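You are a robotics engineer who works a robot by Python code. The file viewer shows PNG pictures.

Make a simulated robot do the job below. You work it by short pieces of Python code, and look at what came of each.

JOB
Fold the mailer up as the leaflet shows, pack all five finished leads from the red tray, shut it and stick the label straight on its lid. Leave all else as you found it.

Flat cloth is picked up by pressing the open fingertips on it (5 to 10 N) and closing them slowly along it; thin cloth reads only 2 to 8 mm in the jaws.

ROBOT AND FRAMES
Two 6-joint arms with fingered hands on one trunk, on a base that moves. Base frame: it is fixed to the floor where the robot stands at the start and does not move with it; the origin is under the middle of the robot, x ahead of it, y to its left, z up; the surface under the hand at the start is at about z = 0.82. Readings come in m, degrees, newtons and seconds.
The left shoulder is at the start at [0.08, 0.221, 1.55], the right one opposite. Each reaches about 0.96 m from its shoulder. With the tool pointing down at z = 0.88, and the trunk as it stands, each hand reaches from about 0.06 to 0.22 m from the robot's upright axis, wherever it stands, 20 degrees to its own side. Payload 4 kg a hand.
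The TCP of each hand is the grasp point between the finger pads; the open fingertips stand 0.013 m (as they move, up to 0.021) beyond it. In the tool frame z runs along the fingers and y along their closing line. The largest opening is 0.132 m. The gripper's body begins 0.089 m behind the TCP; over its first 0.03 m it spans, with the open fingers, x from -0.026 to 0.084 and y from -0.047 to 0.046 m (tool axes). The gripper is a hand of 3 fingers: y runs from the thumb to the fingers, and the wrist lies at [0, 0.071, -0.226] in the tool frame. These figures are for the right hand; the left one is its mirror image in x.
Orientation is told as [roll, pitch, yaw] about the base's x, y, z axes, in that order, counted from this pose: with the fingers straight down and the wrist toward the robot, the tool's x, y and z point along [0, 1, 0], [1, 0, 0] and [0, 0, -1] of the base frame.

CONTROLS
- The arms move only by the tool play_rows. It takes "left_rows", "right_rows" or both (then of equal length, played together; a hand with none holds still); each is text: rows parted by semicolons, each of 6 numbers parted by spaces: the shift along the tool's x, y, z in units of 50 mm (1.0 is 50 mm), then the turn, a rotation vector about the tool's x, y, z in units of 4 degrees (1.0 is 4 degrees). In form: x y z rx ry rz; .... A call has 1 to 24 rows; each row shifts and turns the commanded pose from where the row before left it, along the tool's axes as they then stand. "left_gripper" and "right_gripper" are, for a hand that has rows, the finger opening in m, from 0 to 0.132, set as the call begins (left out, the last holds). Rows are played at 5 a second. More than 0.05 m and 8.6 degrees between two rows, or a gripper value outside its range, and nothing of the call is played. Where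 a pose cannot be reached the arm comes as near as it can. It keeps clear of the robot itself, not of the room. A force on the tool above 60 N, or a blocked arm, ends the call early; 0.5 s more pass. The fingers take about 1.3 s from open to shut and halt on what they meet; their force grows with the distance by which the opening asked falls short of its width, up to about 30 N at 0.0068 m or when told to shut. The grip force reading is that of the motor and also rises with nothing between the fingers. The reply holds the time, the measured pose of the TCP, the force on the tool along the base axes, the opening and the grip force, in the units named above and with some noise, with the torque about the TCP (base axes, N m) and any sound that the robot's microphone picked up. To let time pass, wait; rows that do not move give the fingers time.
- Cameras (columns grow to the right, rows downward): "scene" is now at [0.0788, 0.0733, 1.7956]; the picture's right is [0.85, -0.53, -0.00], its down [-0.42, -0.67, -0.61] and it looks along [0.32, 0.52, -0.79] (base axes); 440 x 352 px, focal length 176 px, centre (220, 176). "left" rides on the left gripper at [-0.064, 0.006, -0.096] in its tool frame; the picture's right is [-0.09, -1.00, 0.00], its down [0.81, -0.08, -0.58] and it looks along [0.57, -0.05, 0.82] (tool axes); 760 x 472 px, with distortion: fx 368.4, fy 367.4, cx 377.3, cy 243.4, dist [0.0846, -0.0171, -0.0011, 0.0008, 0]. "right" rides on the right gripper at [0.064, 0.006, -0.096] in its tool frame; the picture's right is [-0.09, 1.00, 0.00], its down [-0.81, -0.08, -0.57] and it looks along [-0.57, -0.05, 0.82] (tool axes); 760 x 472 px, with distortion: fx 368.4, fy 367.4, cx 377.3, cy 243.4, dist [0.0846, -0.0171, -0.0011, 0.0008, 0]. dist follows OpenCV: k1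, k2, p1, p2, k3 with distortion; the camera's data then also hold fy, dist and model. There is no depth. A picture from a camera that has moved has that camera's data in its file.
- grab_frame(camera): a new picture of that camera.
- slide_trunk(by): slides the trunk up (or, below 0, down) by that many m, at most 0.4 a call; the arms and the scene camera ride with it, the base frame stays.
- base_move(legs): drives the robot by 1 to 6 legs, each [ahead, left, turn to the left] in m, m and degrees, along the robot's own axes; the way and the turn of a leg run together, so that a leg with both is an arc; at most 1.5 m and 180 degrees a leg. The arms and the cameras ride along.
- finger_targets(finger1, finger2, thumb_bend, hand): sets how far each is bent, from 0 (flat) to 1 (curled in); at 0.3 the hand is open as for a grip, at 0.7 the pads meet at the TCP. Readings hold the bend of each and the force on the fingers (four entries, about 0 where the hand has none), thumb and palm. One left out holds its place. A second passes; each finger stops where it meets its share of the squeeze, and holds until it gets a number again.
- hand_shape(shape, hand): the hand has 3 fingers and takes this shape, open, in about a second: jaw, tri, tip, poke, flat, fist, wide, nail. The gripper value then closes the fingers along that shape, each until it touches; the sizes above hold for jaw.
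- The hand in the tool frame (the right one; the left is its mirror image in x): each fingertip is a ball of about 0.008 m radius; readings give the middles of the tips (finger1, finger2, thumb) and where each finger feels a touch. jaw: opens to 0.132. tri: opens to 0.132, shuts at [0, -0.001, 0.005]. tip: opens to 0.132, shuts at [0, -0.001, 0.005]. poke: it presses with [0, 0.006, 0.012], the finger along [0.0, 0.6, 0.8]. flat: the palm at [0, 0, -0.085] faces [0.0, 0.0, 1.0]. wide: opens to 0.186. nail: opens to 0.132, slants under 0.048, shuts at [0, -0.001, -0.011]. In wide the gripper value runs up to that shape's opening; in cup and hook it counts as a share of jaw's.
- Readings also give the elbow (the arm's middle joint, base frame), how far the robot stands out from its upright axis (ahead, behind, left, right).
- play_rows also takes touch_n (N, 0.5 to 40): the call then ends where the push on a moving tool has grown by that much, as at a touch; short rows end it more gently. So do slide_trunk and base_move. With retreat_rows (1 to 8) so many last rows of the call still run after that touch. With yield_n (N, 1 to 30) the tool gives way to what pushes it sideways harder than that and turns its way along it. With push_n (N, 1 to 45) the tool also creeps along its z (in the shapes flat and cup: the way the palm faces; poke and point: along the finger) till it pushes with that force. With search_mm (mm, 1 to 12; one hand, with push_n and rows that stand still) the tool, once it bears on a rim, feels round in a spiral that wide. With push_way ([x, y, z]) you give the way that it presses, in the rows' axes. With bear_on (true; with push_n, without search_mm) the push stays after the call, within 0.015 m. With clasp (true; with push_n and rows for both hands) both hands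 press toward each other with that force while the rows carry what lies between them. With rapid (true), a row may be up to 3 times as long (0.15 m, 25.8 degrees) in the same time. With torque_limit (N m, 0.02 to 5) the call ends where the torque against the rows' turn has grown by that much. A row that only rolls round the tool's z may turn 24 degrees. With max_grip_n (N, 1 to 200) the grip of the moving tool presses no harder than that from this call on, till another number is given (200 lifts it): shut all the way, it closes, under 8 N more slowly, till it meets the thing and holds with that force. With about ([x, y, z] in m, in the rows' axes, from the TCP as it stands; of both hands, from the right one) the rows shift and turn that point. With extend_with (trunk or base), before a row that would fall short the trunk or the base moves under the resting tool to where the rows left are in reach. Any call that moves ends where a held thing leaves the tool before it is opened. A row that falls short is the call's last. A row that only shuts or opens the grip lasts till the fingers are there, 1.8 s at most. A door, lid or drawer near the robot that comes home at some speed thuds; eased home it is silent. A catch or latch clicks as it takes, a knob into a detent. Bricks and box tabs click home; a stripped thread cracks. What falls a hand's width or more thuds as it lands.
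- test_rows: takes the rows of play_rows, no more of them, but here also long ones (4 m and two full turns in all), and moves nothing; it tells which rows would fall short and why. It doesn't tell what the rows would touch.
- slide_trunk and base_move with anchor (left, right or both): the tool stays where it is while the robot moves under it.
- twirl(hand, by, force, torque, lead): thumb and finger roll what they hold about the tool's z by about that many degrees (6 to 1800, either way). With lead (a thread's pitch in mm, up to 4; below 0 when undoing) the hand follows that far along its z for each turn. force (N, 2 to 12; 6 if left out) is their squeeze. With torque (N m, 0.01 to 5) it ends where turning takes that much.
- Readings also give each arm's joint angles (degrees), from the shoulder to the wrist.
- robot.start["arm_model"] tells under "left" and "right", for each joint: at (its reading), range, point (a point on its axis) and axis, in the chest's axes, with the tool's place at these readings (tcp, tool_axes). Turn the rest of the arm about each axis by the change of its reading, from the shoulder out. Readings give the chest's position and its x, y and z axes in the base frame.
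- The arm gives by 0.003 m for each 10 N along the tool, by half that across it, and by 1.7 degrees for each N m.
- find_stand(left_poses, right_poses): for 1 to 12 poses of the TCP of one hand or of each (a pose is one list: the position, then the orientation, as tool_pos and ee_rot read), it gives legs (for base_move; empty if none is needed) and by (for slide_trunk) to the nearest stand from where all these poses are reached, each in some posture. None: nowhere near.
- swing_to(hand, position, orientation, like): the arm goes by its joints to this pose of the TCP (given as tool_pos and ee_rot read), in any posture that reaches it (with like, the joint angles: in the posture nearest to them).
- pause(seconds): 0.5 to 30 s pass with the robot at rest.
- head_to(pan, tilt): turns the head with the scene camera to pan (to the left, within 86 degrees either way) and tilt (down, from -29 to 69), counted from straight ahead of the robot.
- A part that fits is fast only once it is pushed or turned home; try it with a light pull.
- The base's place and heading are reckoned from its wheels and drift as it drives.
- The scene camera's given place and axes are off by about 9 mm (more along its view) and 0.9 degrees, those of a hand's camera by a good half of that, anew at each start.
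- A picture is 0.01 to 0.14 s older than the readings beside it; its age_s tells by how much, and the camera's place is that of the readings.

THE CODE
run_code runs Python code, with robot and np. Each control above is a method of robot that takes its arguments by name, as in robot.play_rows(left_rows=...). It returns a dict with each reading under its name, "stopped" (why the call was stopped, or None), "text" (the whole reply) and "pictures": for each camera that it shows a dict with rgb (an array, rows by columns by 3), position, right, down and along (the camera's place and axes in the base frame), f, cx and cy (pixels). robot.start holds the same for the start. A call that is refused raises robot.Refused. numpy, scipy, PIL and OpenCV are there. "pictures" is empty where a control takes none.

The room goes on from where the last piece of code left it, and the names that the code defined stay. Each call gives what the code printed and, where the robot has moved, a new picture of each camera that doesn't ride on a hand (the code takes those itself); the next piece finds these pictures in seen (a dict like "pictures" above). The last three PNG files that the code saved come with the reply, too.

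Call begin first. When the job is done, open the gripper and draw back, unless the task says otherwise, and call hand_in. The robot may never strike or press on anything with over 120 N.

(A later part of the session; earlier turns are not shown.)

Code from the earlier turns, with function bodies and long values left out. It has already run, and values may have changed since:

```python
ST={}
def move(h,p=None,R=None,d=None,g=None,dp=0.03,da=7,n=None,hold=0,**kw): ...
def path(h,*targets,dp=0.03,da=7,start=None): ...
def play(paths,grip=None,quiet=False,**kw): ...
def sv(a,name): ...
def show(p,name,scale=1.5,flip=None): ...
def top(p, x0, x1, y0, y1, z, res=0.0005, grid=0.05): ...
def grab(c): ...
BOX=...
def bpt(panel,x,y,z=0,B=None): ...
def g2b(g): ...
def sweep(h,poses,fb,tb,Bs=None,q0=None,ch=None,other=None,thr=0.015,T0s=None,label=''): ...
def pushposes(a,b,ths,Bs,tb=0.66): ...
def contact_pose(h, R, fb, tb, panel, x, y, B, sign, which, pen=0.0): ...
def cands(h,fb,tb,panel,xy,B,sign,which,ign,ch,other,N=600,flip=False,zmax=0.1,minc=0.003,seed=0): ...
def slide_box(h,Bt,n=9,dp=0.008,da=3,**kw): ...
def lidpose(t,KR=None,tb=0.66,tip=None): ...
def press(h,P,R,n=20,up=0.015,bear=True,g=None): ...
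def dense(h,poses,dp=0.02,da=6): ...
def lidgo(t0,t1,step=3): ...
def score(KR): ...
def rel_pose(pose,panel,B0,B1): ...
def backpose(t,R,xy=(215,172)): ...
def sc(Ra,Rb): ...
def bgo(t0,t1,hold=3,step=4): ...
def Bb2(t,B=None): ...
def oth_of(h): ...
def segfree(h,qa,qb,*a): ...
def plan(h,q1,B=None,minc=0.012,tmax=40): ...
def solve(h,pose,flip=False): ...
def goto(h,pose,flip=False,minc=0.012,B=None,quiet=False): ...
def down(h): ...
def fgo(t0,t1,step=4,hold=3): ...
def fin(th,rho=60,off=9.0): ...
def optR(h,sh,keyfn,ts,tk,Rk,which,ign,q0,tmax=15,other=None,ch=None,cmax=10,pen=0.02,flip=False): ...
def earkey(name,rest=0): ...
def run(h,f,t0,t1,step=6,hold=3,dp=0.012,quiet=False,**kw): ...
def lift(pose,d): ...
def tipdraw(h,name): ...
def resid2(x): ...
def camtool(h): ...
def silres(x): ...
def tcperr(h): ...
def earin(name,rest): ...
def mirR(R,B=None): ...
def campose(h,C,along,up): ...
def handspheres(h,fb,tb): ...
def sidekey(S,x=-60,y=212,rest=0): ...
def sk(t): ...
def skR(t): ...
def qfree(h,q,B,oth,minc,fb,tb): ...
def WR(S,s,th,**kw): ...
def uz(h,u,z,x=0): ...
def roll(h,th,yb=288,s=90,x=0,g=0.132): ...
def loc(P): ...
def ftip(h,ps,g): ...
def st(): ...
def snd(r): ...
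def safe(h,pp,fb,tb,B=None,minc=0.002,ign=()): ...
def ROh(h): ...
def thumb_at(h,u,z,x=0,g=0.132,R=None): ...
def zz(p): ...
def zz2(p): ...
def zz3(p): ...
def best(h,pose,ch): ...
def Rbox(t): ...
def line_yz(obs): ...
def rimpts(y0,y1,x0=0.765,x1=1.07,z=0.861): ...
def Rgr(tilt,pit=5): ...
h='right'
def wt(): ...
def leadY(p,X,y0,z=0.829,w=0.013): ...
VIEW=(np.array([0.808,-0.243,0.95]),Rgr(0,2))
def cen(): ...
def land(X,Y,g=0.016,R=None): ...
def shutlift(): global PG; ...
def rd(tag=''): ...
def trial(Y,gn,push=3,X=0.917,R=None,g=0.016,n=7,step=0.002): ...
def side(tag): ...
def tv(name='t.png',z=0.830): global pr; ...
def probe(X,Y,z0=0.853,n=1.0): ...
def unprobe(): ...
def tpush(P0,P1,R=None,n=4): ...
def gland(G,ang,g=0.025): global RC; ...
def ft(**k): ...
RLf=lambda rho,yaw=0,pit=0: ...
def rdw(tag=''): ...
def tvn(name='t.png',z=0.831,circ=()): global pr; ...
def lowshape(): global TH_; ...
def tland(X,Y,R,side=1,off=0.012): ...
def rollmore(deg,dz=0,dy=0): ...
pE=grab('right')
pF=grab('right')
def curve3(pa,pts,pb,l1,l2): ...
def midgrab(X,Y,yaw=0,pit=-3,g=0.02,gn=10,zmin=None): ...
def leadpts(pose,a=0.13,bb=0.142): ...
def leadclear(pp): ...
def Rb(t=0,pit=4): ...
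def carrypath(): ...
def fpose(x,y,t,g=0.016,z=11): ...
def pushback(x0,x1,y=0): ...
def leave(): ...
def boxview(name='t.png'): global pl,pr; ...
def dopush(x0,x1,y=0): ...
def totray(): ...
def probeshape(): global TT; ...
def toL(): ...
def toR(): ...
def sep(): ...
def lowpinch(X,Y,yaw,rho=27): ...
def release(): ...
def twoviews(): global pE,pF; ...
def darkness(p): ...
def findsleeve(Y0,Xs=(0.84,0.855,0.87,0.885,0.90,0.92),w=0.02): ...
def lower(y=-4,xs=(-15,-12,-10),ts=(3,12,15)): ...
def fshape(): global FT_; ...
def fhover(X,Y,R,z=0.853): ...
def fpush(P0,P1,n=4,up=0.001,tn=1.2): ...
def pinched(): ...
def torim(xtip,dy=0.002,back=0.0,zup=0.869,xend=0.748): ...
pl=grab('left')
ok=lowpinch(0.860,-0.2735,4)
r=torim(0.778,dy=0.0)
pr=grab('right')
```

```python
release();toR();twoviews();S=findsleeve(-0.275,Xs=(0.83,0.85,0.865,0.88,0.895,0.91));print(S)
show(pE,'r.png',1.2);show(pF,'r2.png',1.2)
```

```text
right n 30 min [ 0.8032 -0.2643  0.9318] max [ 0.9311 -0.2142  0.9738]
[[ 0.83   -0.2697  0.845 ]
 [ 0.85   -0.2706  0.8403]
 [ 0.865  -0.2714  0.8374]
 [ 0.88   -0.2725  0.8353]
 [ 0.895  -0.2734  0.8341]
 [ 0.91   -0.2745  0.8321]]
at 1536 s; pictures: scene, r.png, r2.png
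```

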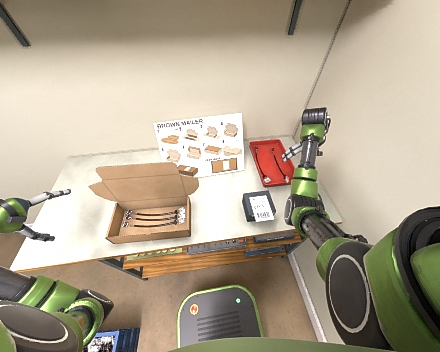

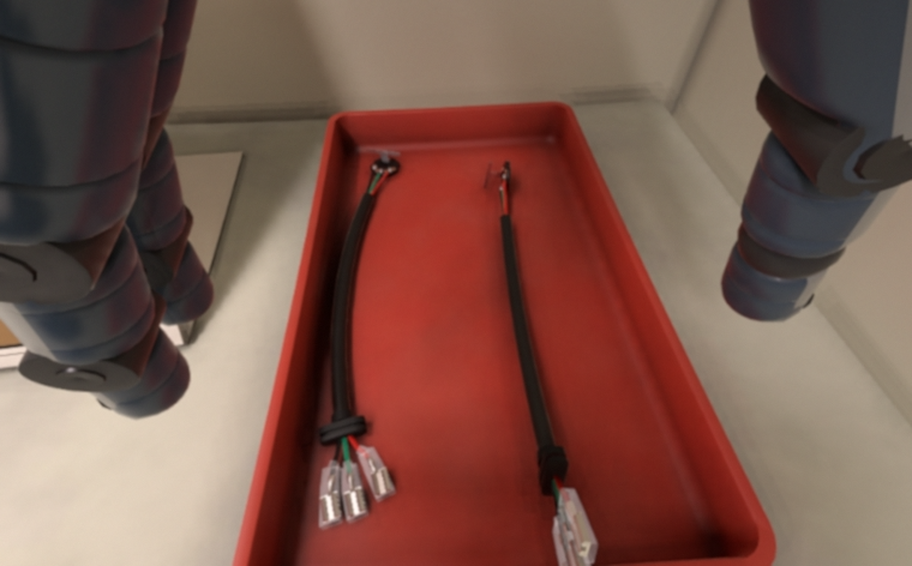

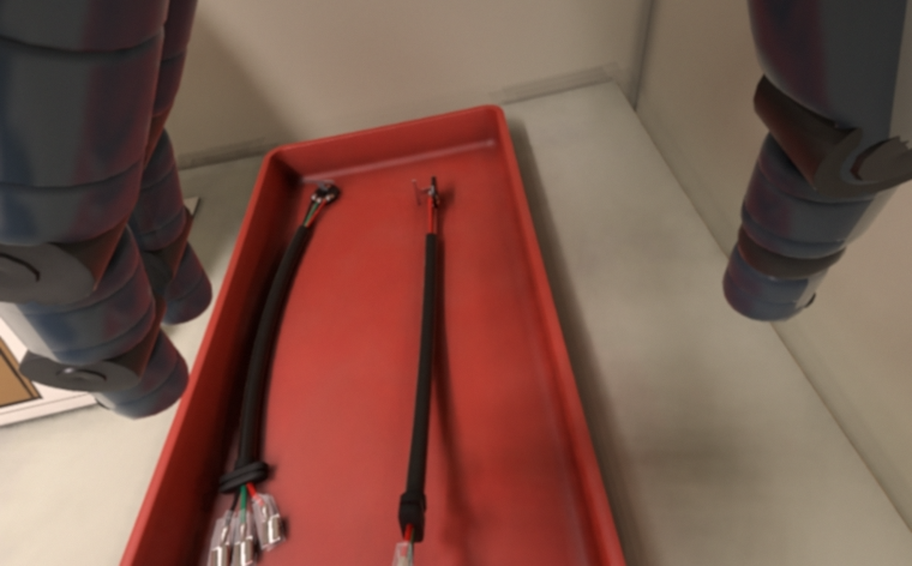

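```python
midgrab(0.875,-0.272,-3.8)
pr=grab('right');show(pr,'r.png',1.5)
```

```text
!! stopped in row 10 (right hand): the force on the tool changed by as much as was asked; the commanded pose now lies on the row's line, as far along as the tool got
landed tips [[864.6, -253.0, 836.3], [889.4, -255.2, 834.1], [874.6, -290.9, 835.4]] touch [None, None, [878.6, -293.0, 824.4]] ff [0.1, 0.1, 0.0, 0.1, 0.5] F [-0.1 -0.7  0.8]
shut tips [[864.0, -261.9, 835.6], [887.8, -264.3, 834.6], [873.6, -284.0, 836.3]] touch [[865.7, -268.4, 837.2], [887.9, -269.7, 834.4], [875.3, -276.3, 835.4]] ff [4.6, 4.2, 0.1, 0.0, 8.7] F [ 0.1 -0.3  0.6]
10.0
0 tips [[864.1, -260.6, 840.9], [888.0, -263.0, 839.9], [873.7, -282.7, 841.6]] touch [[865.6, -266.7, 841.9], [888.0, -268.0, 840.1], [874.9, -275.1, 840.8]] ff [4.4, 4.2, 0.0, 0.1, 8.8] F [-0.4  0.1 -0.1]
1 tips [[863.2, -260.5, 847.6], [887.1, -263.0, 846.6], [872.8, -282.7, 848.3]] touch [[863.7, -266.8, 848.8], [885.6, -268.5, 845.8], [874.4, -276.1, 848.7]] ff [4.5, 4.8, 0.0, 0.0, 9.5] F [-0.9 -0.9  0.4]
2 tips [[864.3, -259.5, 853.8], [888.2, -262.0, 852.8], [873.9, -281.6, 854.5]] touch [[864.6, -265.9, 855.1], [887.1, -266.3, 853.2], [875.2, -275.1, 853.5]] ff [4.5, 4.9, 0.0, 0.0, 9.4] F [-0.3 -0.2 -0.3]
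at 1546 s; pictures: scene, r.png
```

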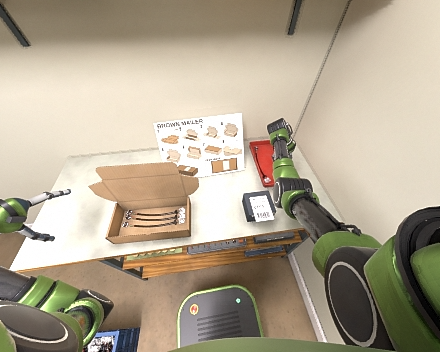

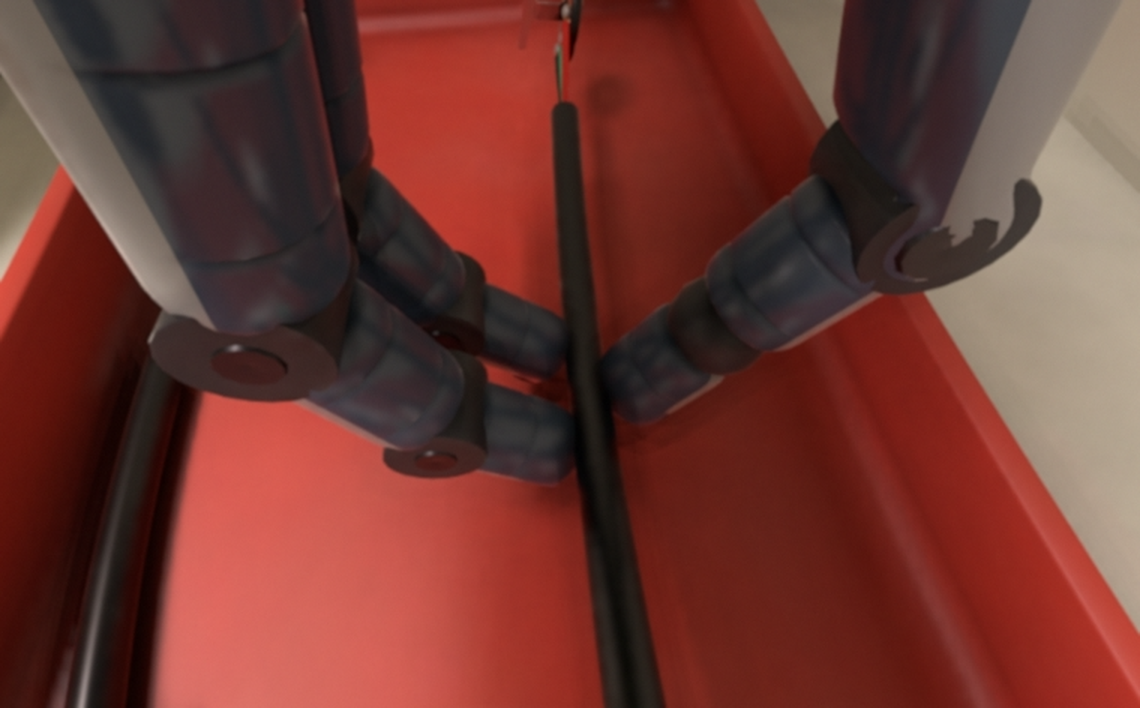

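```python
bb=g2b(0.005);pp=carrypath();print(leadclear(pp))
r=play({h:safe(h,pp,bb,bb,minc=0.0,ign=('table','tray'))},quiet=True);print(r['stopped']);st()
for x,t in ((-32,24),(-35,26),(-37,28)):
  pp=path(h,(bpt('floor',-20,-6,85),Rb(3)),(bpt('floor',-28,-6,60),Rb(16)),(bpt('floor',x,-6,40),Rb(t)),(bpt('floor',x,-6,24),Rb(t)),dp=0.015)
  sweep(h,pp,g2b(0.02),g2b(0.02),[BOX]*len(pp),other=oth_of(h))
```

```text
{'tray': (np.float64(0.031), 0)}
None
tcp [ -4.7  -3.6 110.6] f [-13.8 -14.7 105.3] [-13.8   8.7 106.3] t [  5.7  -4.  105.7] F [0.  0.  0.5] ff [4.7, 4.4, 0.0, 0.0, 9.2, 0.0] gap 0.0055 M [-0.01, -0.01, -0.03] []
 right q [-54, 29, 91, -30, -93, -130] -> [-48, 32, 74, -10, -93, -129] margin 19 minq2 28 bad [] | f_mid/front 2@6, f_tip/front 3@6, t_tip/floor 4@7, t_tip/table 6@7, f_prox/front 9@7, t_mid/floor 15@7
 right q [-54, 29, 91, -30, -93, -130] -> [-47, 33, 73, -9, -94, -129] margin 19 minq2 28 bad [] | f_mid/front 0@5, f_tip/front 1@5, t_tip/floor 4@7, t_tip/table 5@7, f_prox/front 9@7, t_mid/floor 14@7
 right q [-54, 29, 91, -30, -93, -130] -> [-47, 33, 71, -7, -94, -129] margin 18 minq2 28 bad [] | f_mid/front -1@7, f_tip/front 0@7, t_tip/floor 4@7, t_tip/table 5@7, f_prox/front 9@7, t_mid/floor 13@7, t_mid/table 14@7
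at 1554 s; pictures: scene
```

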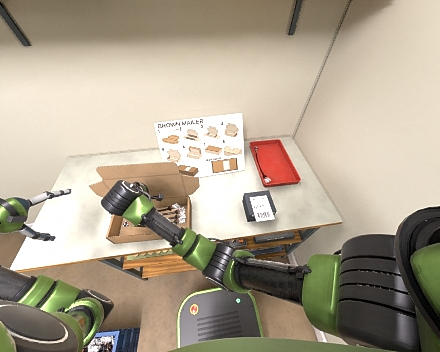

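```python
def lower2(x,t,y=-6):
    pp=path(h,(bpt('floor',max(x,-18),y,85),Rb(t*0.15)),(bpt('floor',max(x,-26),y,60),Rb(t*0.7)),(bpt('floor',x,y,42),Rb(t)),dp=0.015)
    r=play({h:pp},touch_n=4,quiet=True);print(r['stopped']);st()
    if r['stopped']: return r
    r=move(h,bpt('floor',x,y,15),Rb(t),dp=0.003,touch_n=1.5,quiet=True);st()
    return r
r=lower2(-31,24)
pr=grab('right');show(pr,'r.png',1.5)
```

```text
None
tcp [-30.1  -7.1  43.5] f [-40.6 -18.2  42.1] [-40.1   5.2  43.5] t [-22.6  -7.4  34.8] F [ 0.3 -0.3 -0.6] ff [4.8, 4.4, 0.0, 0.0, 9.2, 0.0] gap 0.0055 M [0.0, -0.02, -0.02] []
!! stopped in row 9 (right hand): the force on the tool changed by as much as was asked; the commanded pose now lies on the row's line, as far along as the tool got
tcp [-31.   -6.5  23.8] f [-41.4 -17.7  22.4] [-41.1   5.8  23.6] t [-23.4  -6.8  15.2] F [-0.1  0.   0.9] ff [5.0, 4.5, 0.1, 0.0, 10.3, 0.0] gap 0.0054 M [-0.04, 0.03, -0.01] []
at 1560 s; pictures: scene, r.png
```

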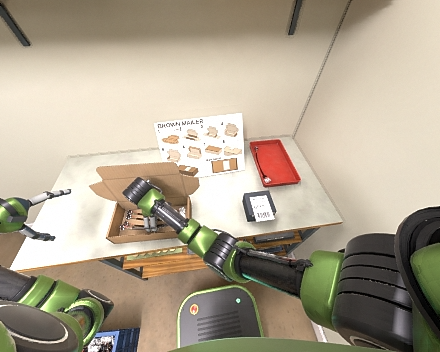

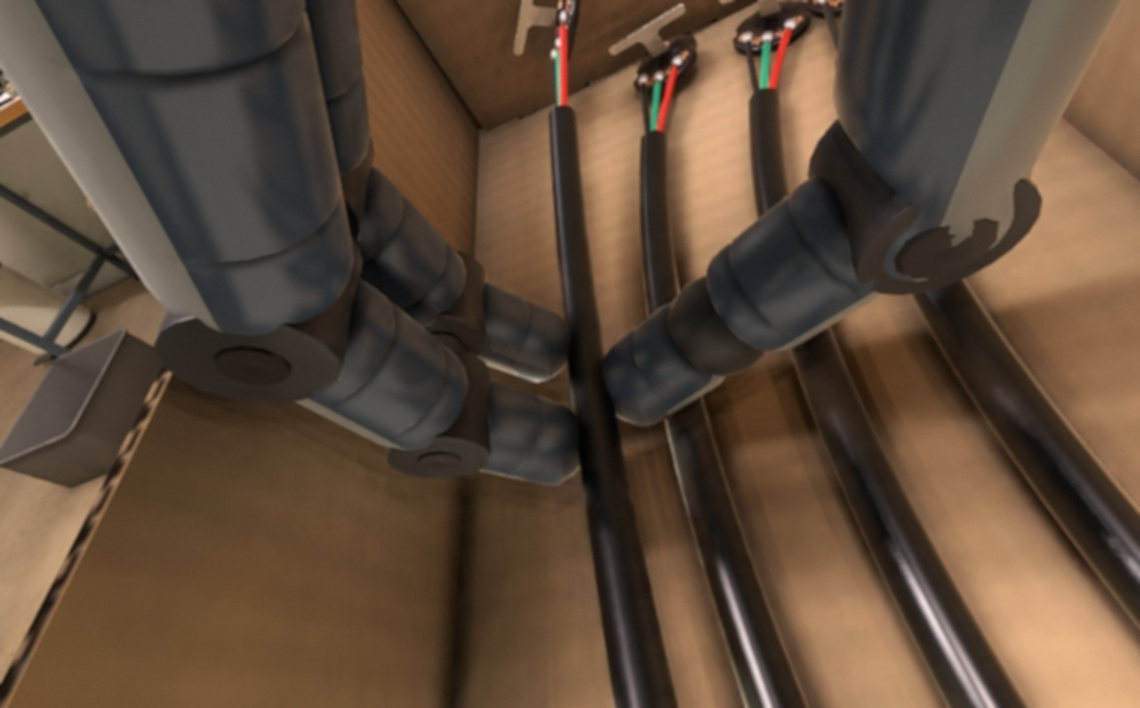

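```python
r=move(h,d=[0,0,0.002],n=1,quiet=True)
r=move(h,g=0.018,hold=5,quiet=True);st()
pr=grab('right');show(pr,'r.png',1.5)
def leave2():
    pp=path(h,(ST[h][0]+[0.003,0,0.014],ST[h][1]),(bpt('floor',-12,-8,62),Rb(8,2)),(bpt('floor',-5,-10,90),Rb(0,2)),(bpt('floor',-10,-75,135),Rb(0,0)),dp=0.02)
    play({h:safe(h,pp,bb,bb,minc=0.0,ign=('floor','table'))},quiet=True)
    r=move(h,g=0.1,hold=3,quiet=True,max_grip_n=200)
```

```text
tcp [-30.7  -7.1  28.1] f [-48.6 -19.2  29.7] [-47.9   4.   31.2] t [-15.1  -6.5  16.7] F [-2.4 -0.4  6.7] ff [0.0, 0.0, 0.1, 0.0, 6.8, 0.0] gap 0.0174 M [0.0, -0.04, -0.03] []
at 1563 s; pictures: scene, r.png
```

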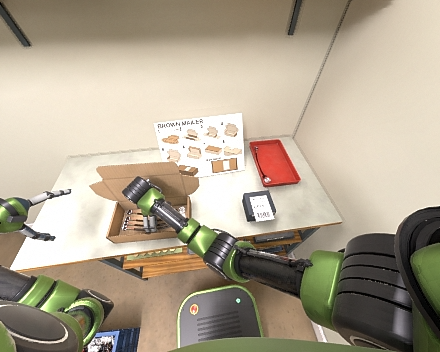

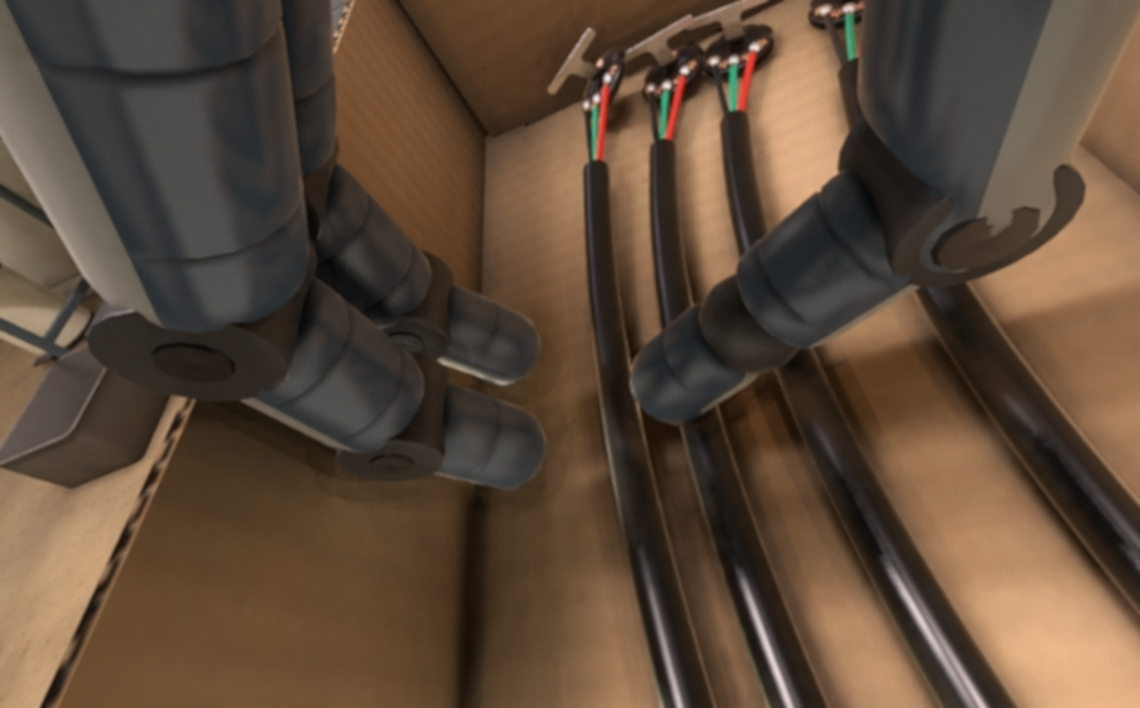

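```python
bb=g2b(0.018);leave2();boxview();show(pl,'l.png',2)
```

```text
at 1567 s; pictures: scene, t.png, l.png
```

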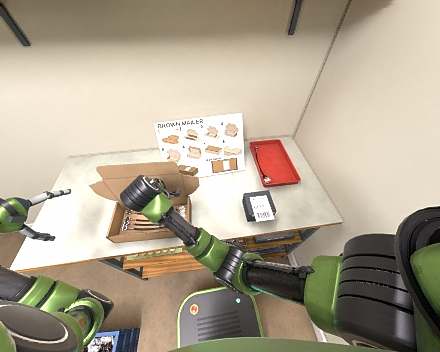

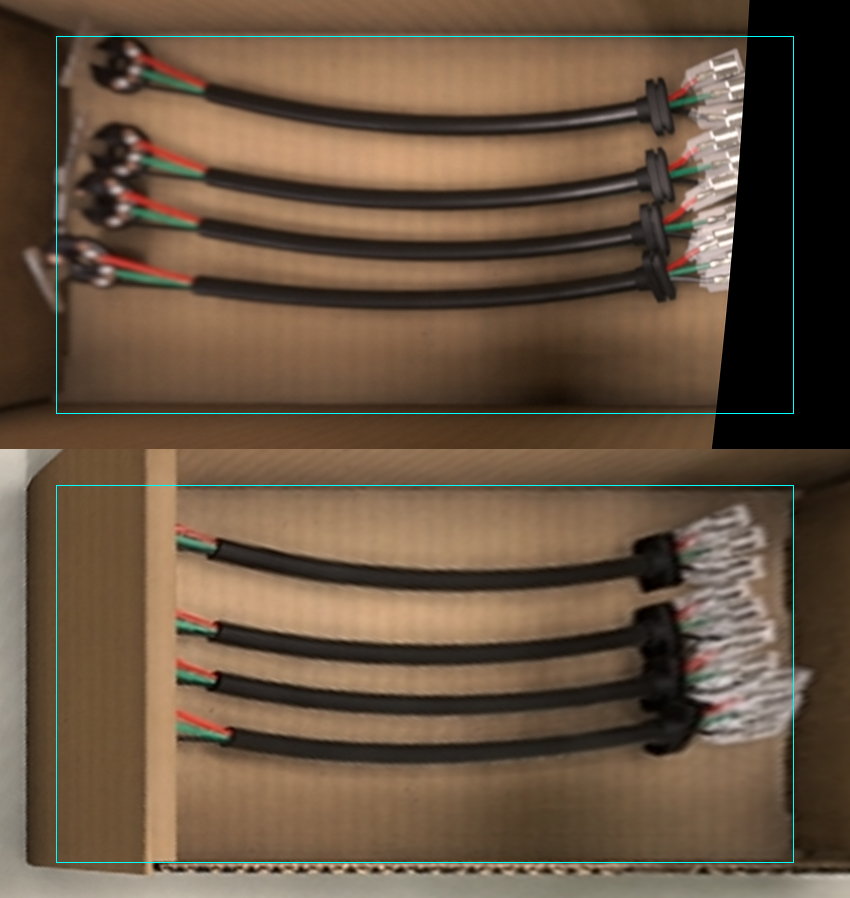

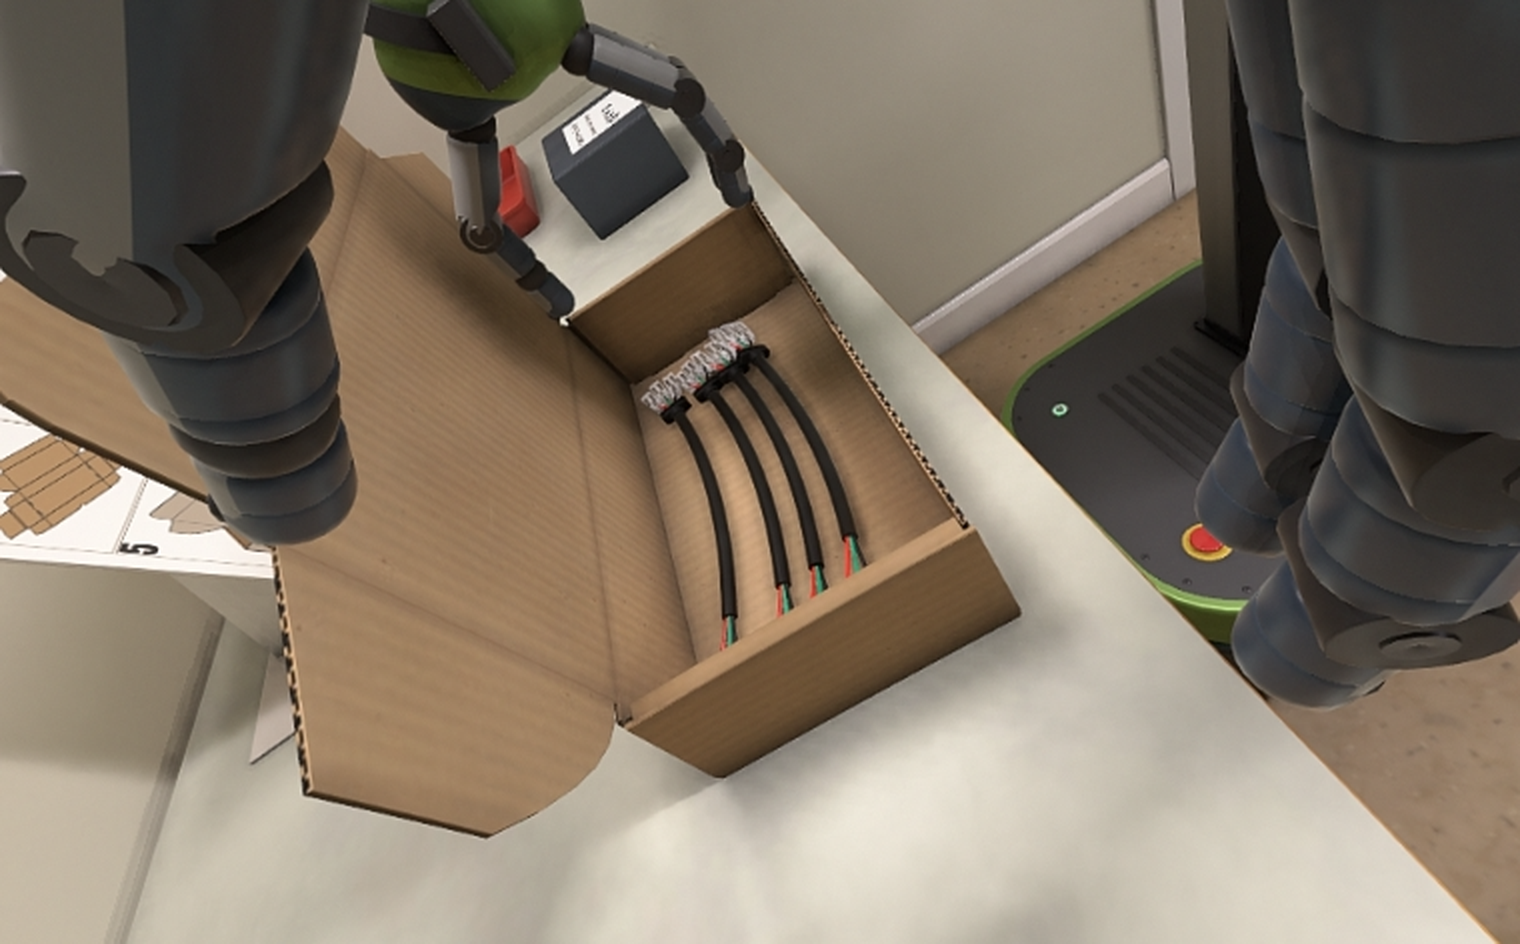

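```python
BOX['x']+=0.0025
totray();r=move(h,*VIEW,g=0.132,hold=4,quiet=True);tv('t0.png')
ft(thumb_bend=1.0,finger1=0.3,finger2=0.3)
for t in (-6,-10,-14):
    RF=Rgr(t,0)
    sweep(h,[(np.array([0.905,-0.167,0.838])-RF@FT_,RF)],0.3,0.74)
RF=Rgr(-10,0)
r=move(h,np.array([0.905,-0.175,0.90])-RF@FT_,RF,dp=0.025,quiet=True)
r=move(h,np.array([0.905,-0.170,0.872])-RF@FT_,RF,dp=0.015,hold=2,quiet=True)
pr=grab('right');show(pr,'r.png',1.5);print(wt())
a=top(pr,0.85,0.99,-0.24,-0.13,0.830,res=0.00015,grid=0.01);sv(a,'t.png')
```

```text
right q [12, 51, 37, -34, -82, -99] -> [12, 51, 37, -34, -82, -99] margin 33 minq2 51 bad [] | f_tip/tray -2@0, f_mid/tray -2@0, t_tip/table 4@0, f_tip/table 8@0
 right q [13, 53, 34, -30, -80, -99] -> [13, 53, 34, -30, -80, -99] margin 32 minq2 53 bad [] | f_tip/tray -2@0, t_tip/table -1@0, f_mid/tray 0@0, f_tip/table 8@0, t_mid/table 13@0
 right q [15, 55, 29, -26, -78, -100] -> [15, 55, 29, -26, -78, -100] margin 27 minq2 55 bad [] | t_tip/table -6@0, f_tip/tray -2@0, f_mid/tray 2@0, t_mid/table 6@0, f_tip/table 8@0
[[ 0.8938 -0.1684  0.8705]
 [ 0.9185 -0.1691  0.8697]
 [ 0.9054 -0.2208  0.8905]]
at 1579 s; pictures: scene, t0.png, r.png, t.png
```

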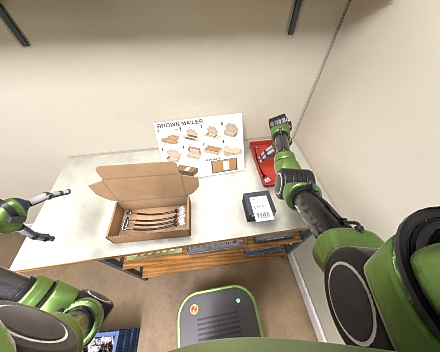

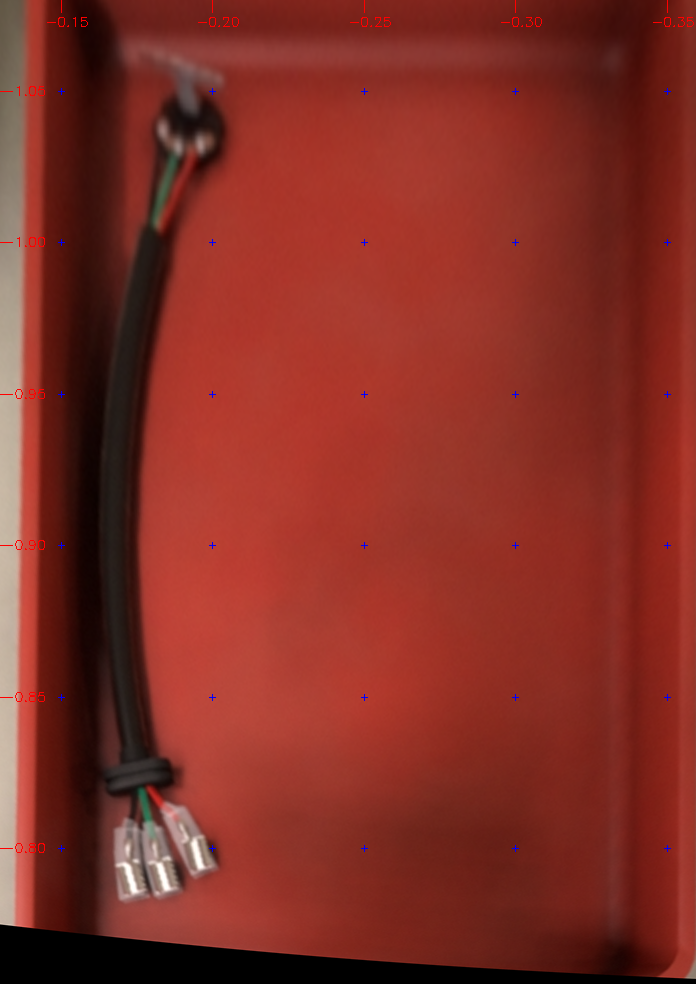

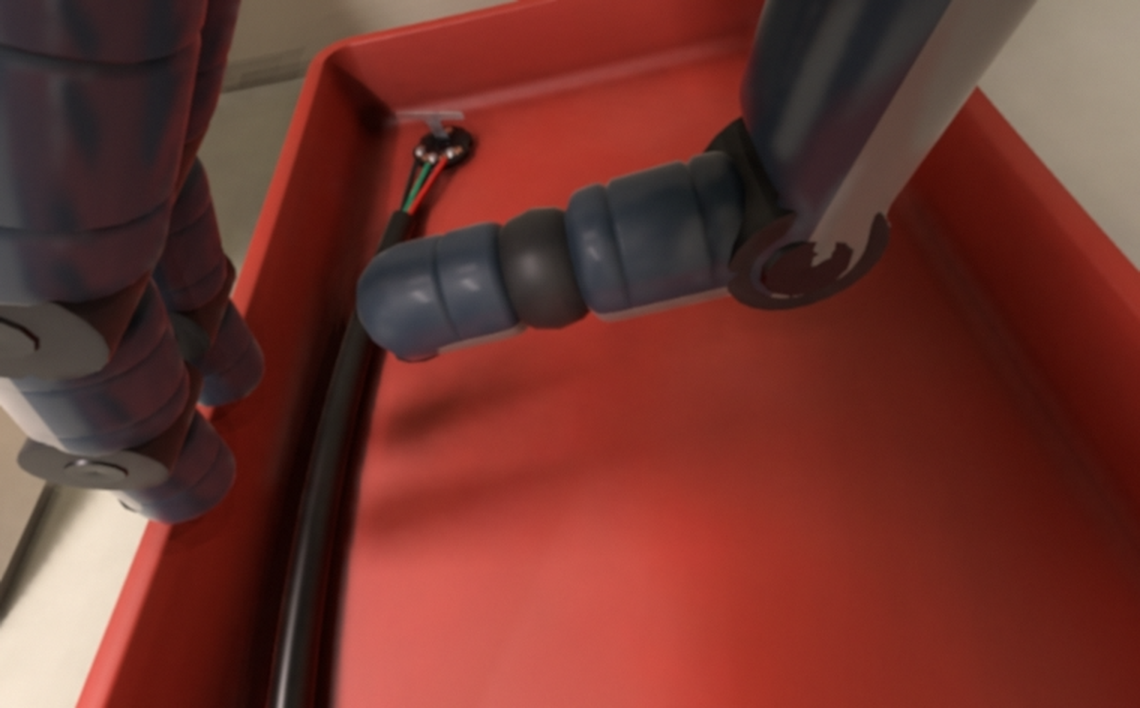

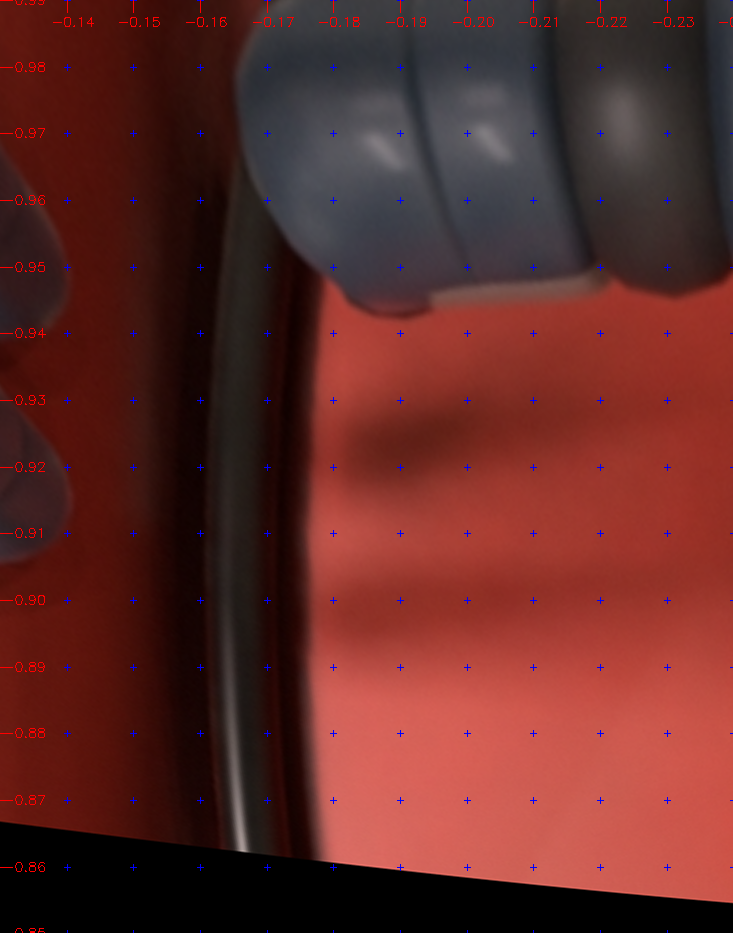

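```python
t=wt()[:2].mean(0)
r=move(h,d=[0.905-t[0],-0.168-t[1],-0.018],dp=0.004,touch_n=1.2,hold=1,quiet=True);rdw('a')
if not r['stopped']:
    t=wt()[:2].mean(0)
    r=move(h,d=[0,-0.1655-t[1],-0.006],dp=0.002,touch_n=1.2,quiet=True);rdw('b')
if not r['stopped']:
    r=move(h,d=[0,0,-0.012],dp=0.0015,touch_n=1.0,quiet=True);rdw('c')
pr=grab('right');show(pr,'r.png',1.5)
```

```text
a tips [[891.6, -167.5, 853.6], [916.3, -168.2, 852.8], [903.1, -220.0, 873.6]] touch None ff [0.0, 0.0, 0.1, 0.0, 0.0] F [0.3 0.2 0.1]
b tips [[894.7, -165.6, 847.2], [919.4, -166.3, 846.4], [906.3, -218.1, 867.2]] touch None ff [0.0, 0.1, 0.1, 0.0, 0.1] F [-0.9  0.7  0.2]
!! stopped in row 8 (right hand): the force on the tool changed by as much as was asked; the commanded pose now lies on the row's line, as far along as the tool got
c tips [[893.8, -165.6, 838.2], [917.3, -164.9, 838.8], [905.0, -217.3, 860.0]] touch [None, [916.9, -166.7, 832.2], None] ff [0.3, 1.2, 0.0, 0.0, 0.0] F [0.4 0.7 1.2]
at 1584 s; pictures: scene, r.png
```

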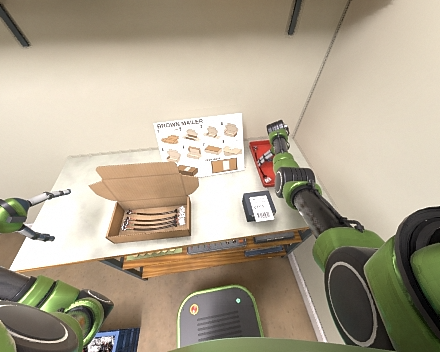

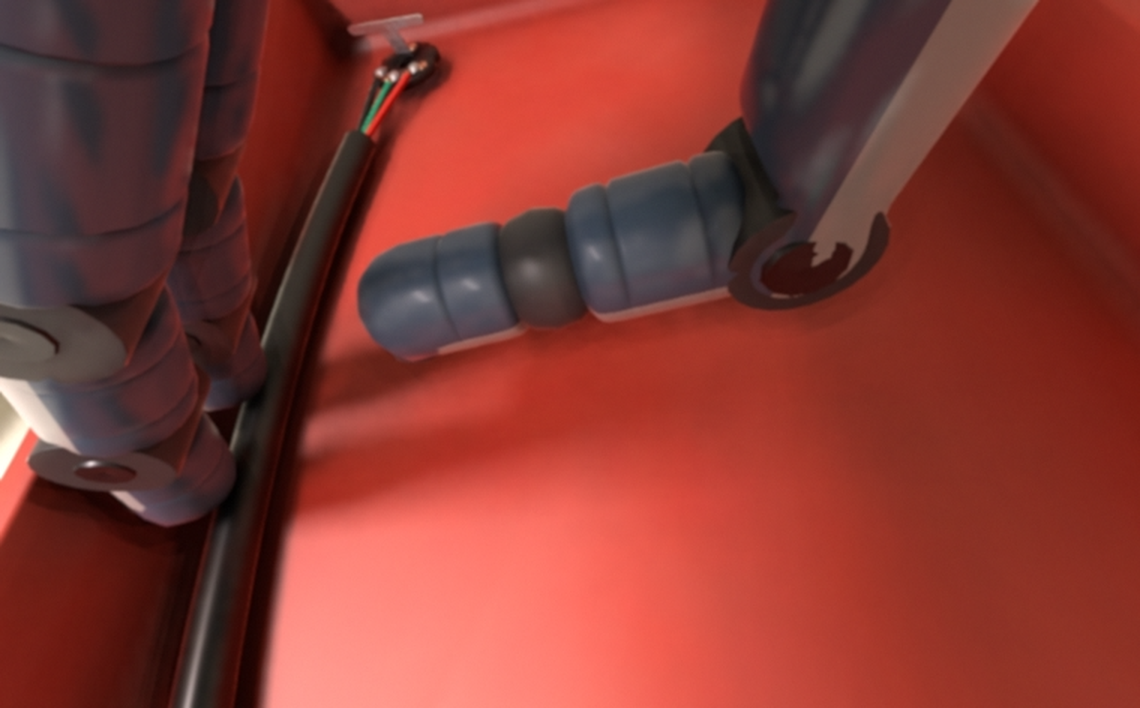

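```python
r=move(h,d=[0,-0.026,0],dp=0.002,push_n=1,push_way=down(h),quiet=True);rdw('dragged')
pr=grab('right');show(pr,'r.png',1.5)
```

```text
!! stopped in row 2 (right hand): the held thing left the tool; the commanded pose is now the measured one
dragged tips [[892.0, -164.5, 840.7], [916.6, -163.6, 839.9], [904.1, -216.2, 860.2]] touch None ff [0.1, 0.2, 0.0, 0.0, 0.0] F [ 0.1 -0.8  1.3]
at 1585 s; pictures: scene, r.png
```

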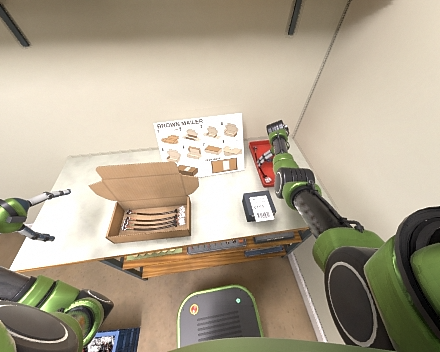

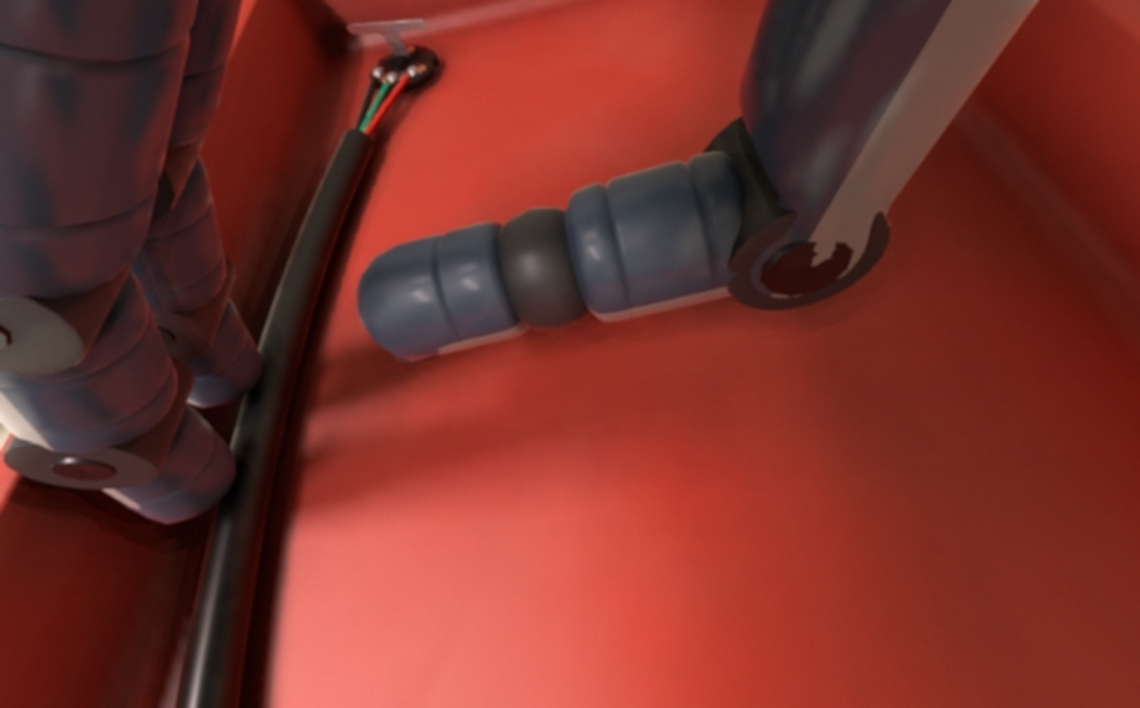

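```python
P,R=ST[h]
pp=[(P+[0,0,-0.0012],R),(P+[0,-0.0005,-0.0024],R)]+[(P+[0,-0.002*(i+1),-0.003],R) for i in range(13)]
r=play({h:pp},touch_n=5,quiet=True);rdw('dragged')
pr=grab('right');show(pr,'r.png',1.5)
```

```text
dragged tips [[894.0, -193.8, 839.2], [917.8, -191.9, 837.8], [905.1, -243.3, 859.3]] touch [[894.4, -196.2, 832.4], [918.4, -194.3, 832.4], None] ff [1.3, 2.4, 0.0, 0.0, 0.0] F [0.  1.1 3.6]
at 1588 s; pictures: scene, r.png
```

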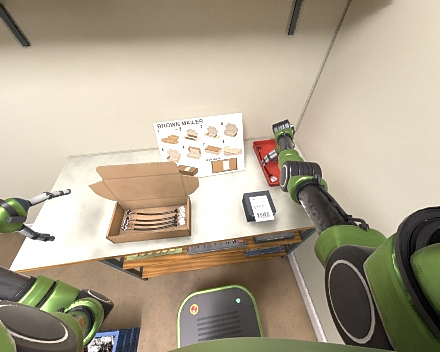

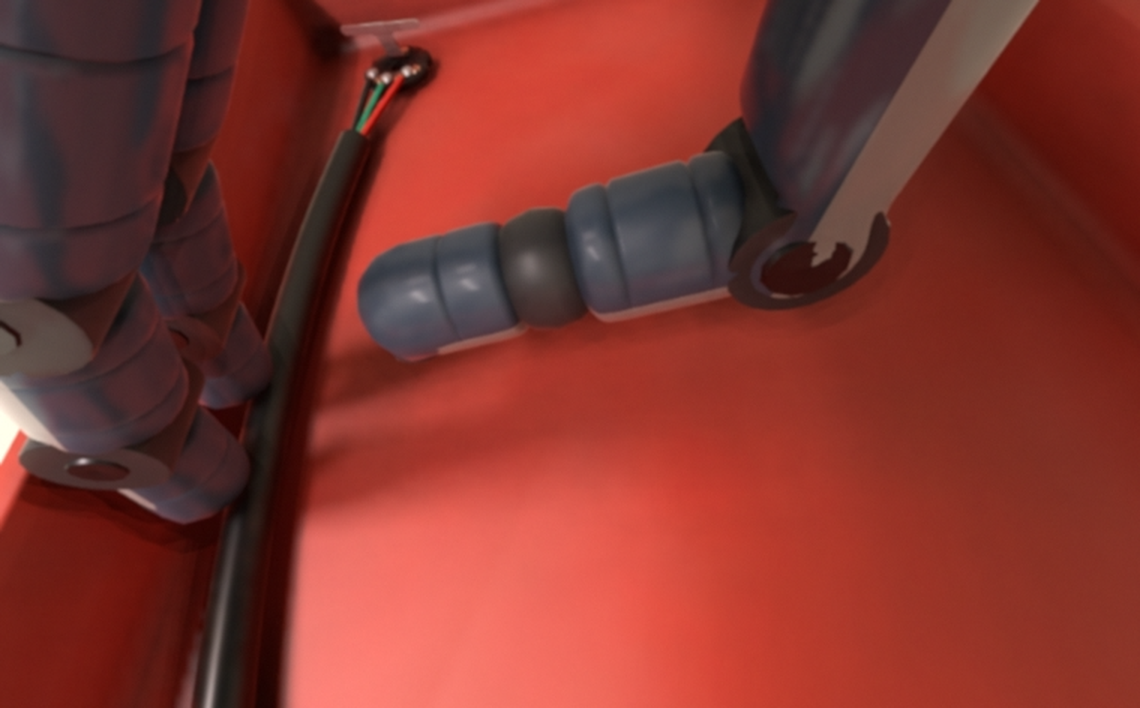

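```python
P,R=ST[h]
pp=[(P+[0,0.002*(i+1),0],R) for i in range(14)]
r=play({h:pp},touch_n=6,quiet=True);rdw('dragged')
pr=grab('right');show(pr,'r.png',1.5)
```

```text
!! stopped in row 8 (right hand): the held thing left the tool; the commanded pose is now the measured one
dragged tips [[892.3, -174.3, 842.0], [916.2, -178.9, 839.4], [903.4, -233.0, 857.0]] touch [[888.0, -166.2, 838.0], [915.3, -180.1, 832.2], None] ff [0.8, 0.4, 0.0, 0.1, 0.0] F [ 0.1 -0.4 -0.2]
at 1591 s; pictures: scene, r.png
```

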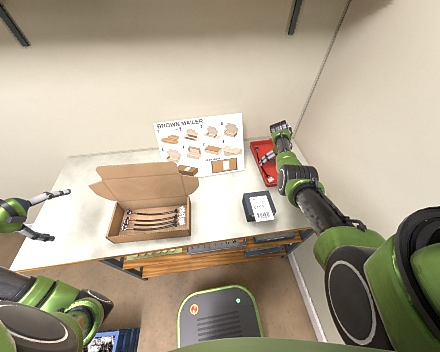

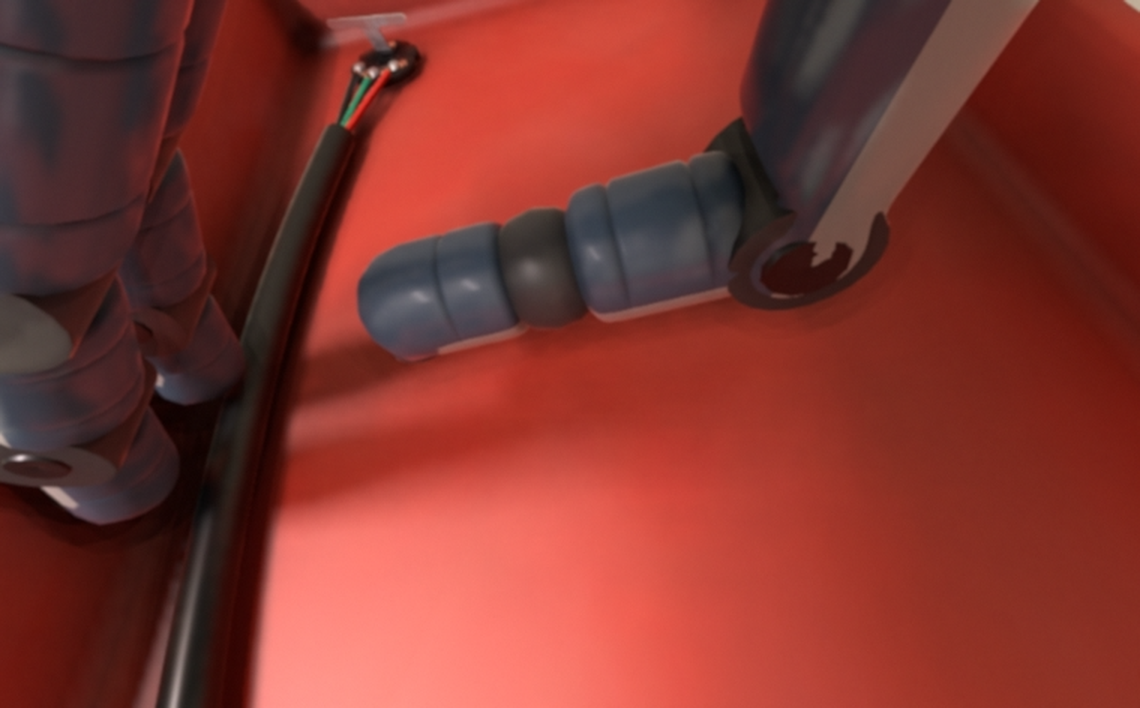

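```python
P,R=ST[h]
pp=[(P+[0,0.002*(i+1),0],R) for i in range(5)]
r=play({h:pp},touch_n=6,quiet=True);rdw('dragged')
r=move(h,d=[0,-0.001,0.012],dp=0.004,quiet=True)
r=move(h,d=[0,-0.012,0.04],dp=0.015,quiet=True)
r=move(h,*VIEW,quiet=True);r=move(h,g=0.132,hold=5,quiet=True);tv()
```

```text
dragged tips [[893.7, -162.7, 847.7], [916.5, -169.8, 840.1], [903.6, -220.7, 857.9]] touch None ff [0.0, 0.0, 0.1, 0.0, 0.0] F [-0.6 -0.  -0.2]
at 1597 s; pictures: scene, t.png
```

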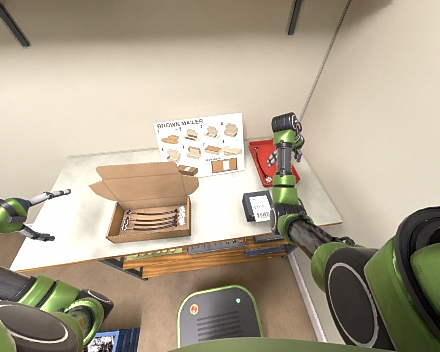

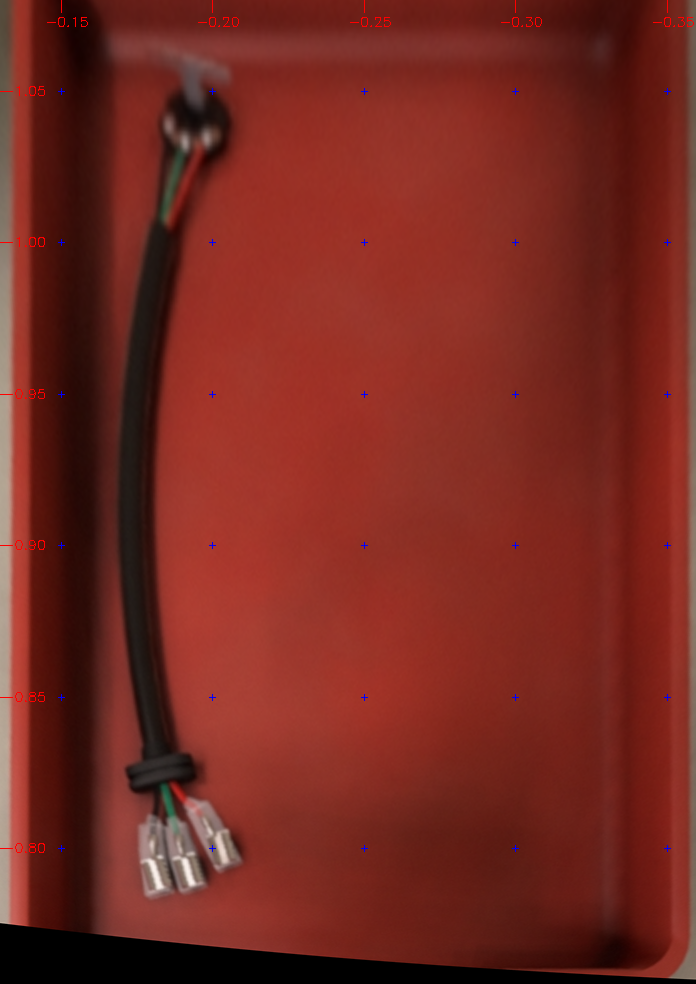

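```python
ft(thumb_bend=1.0,finger1=0.3,finger2=0.3)
RF=Rgr(-10,0)
r=move(h,np.array([0.908,-0.175,0.90])-RF@FT_,RF,dp=0.025,quiet=True)
r=move(h,np.array([0.908,-0.168,0.872])-RF@FT_,RF,dp=0.015,hold=2,quiet=True)
t=wt()[:2].mean(0)
r=move(h,d=[0.908-t[0],-0.166-t[1],-0.018],dp=0.004,touch_n=1.2,hold=1,quiet=True);rdw('a')
pr=grab('right');a=top(pr,0.87,0.99,-0.24,-0.13,0.829,res=0.00015,grid=0.01);sv(a,'t.png');show(pr,'r.png',1.5)
```

```text
a tips [[897.0, -165.6, 852.9], [921.2, -166.7, 852.4], [909.3, -218.0, 875.7]] touch None ff [0.1, 0.0, 0.0, 0.1, 0.0] F [0.5 0.1 1.2]
at 1603 s; pictures: scene, t.png, r.png
```

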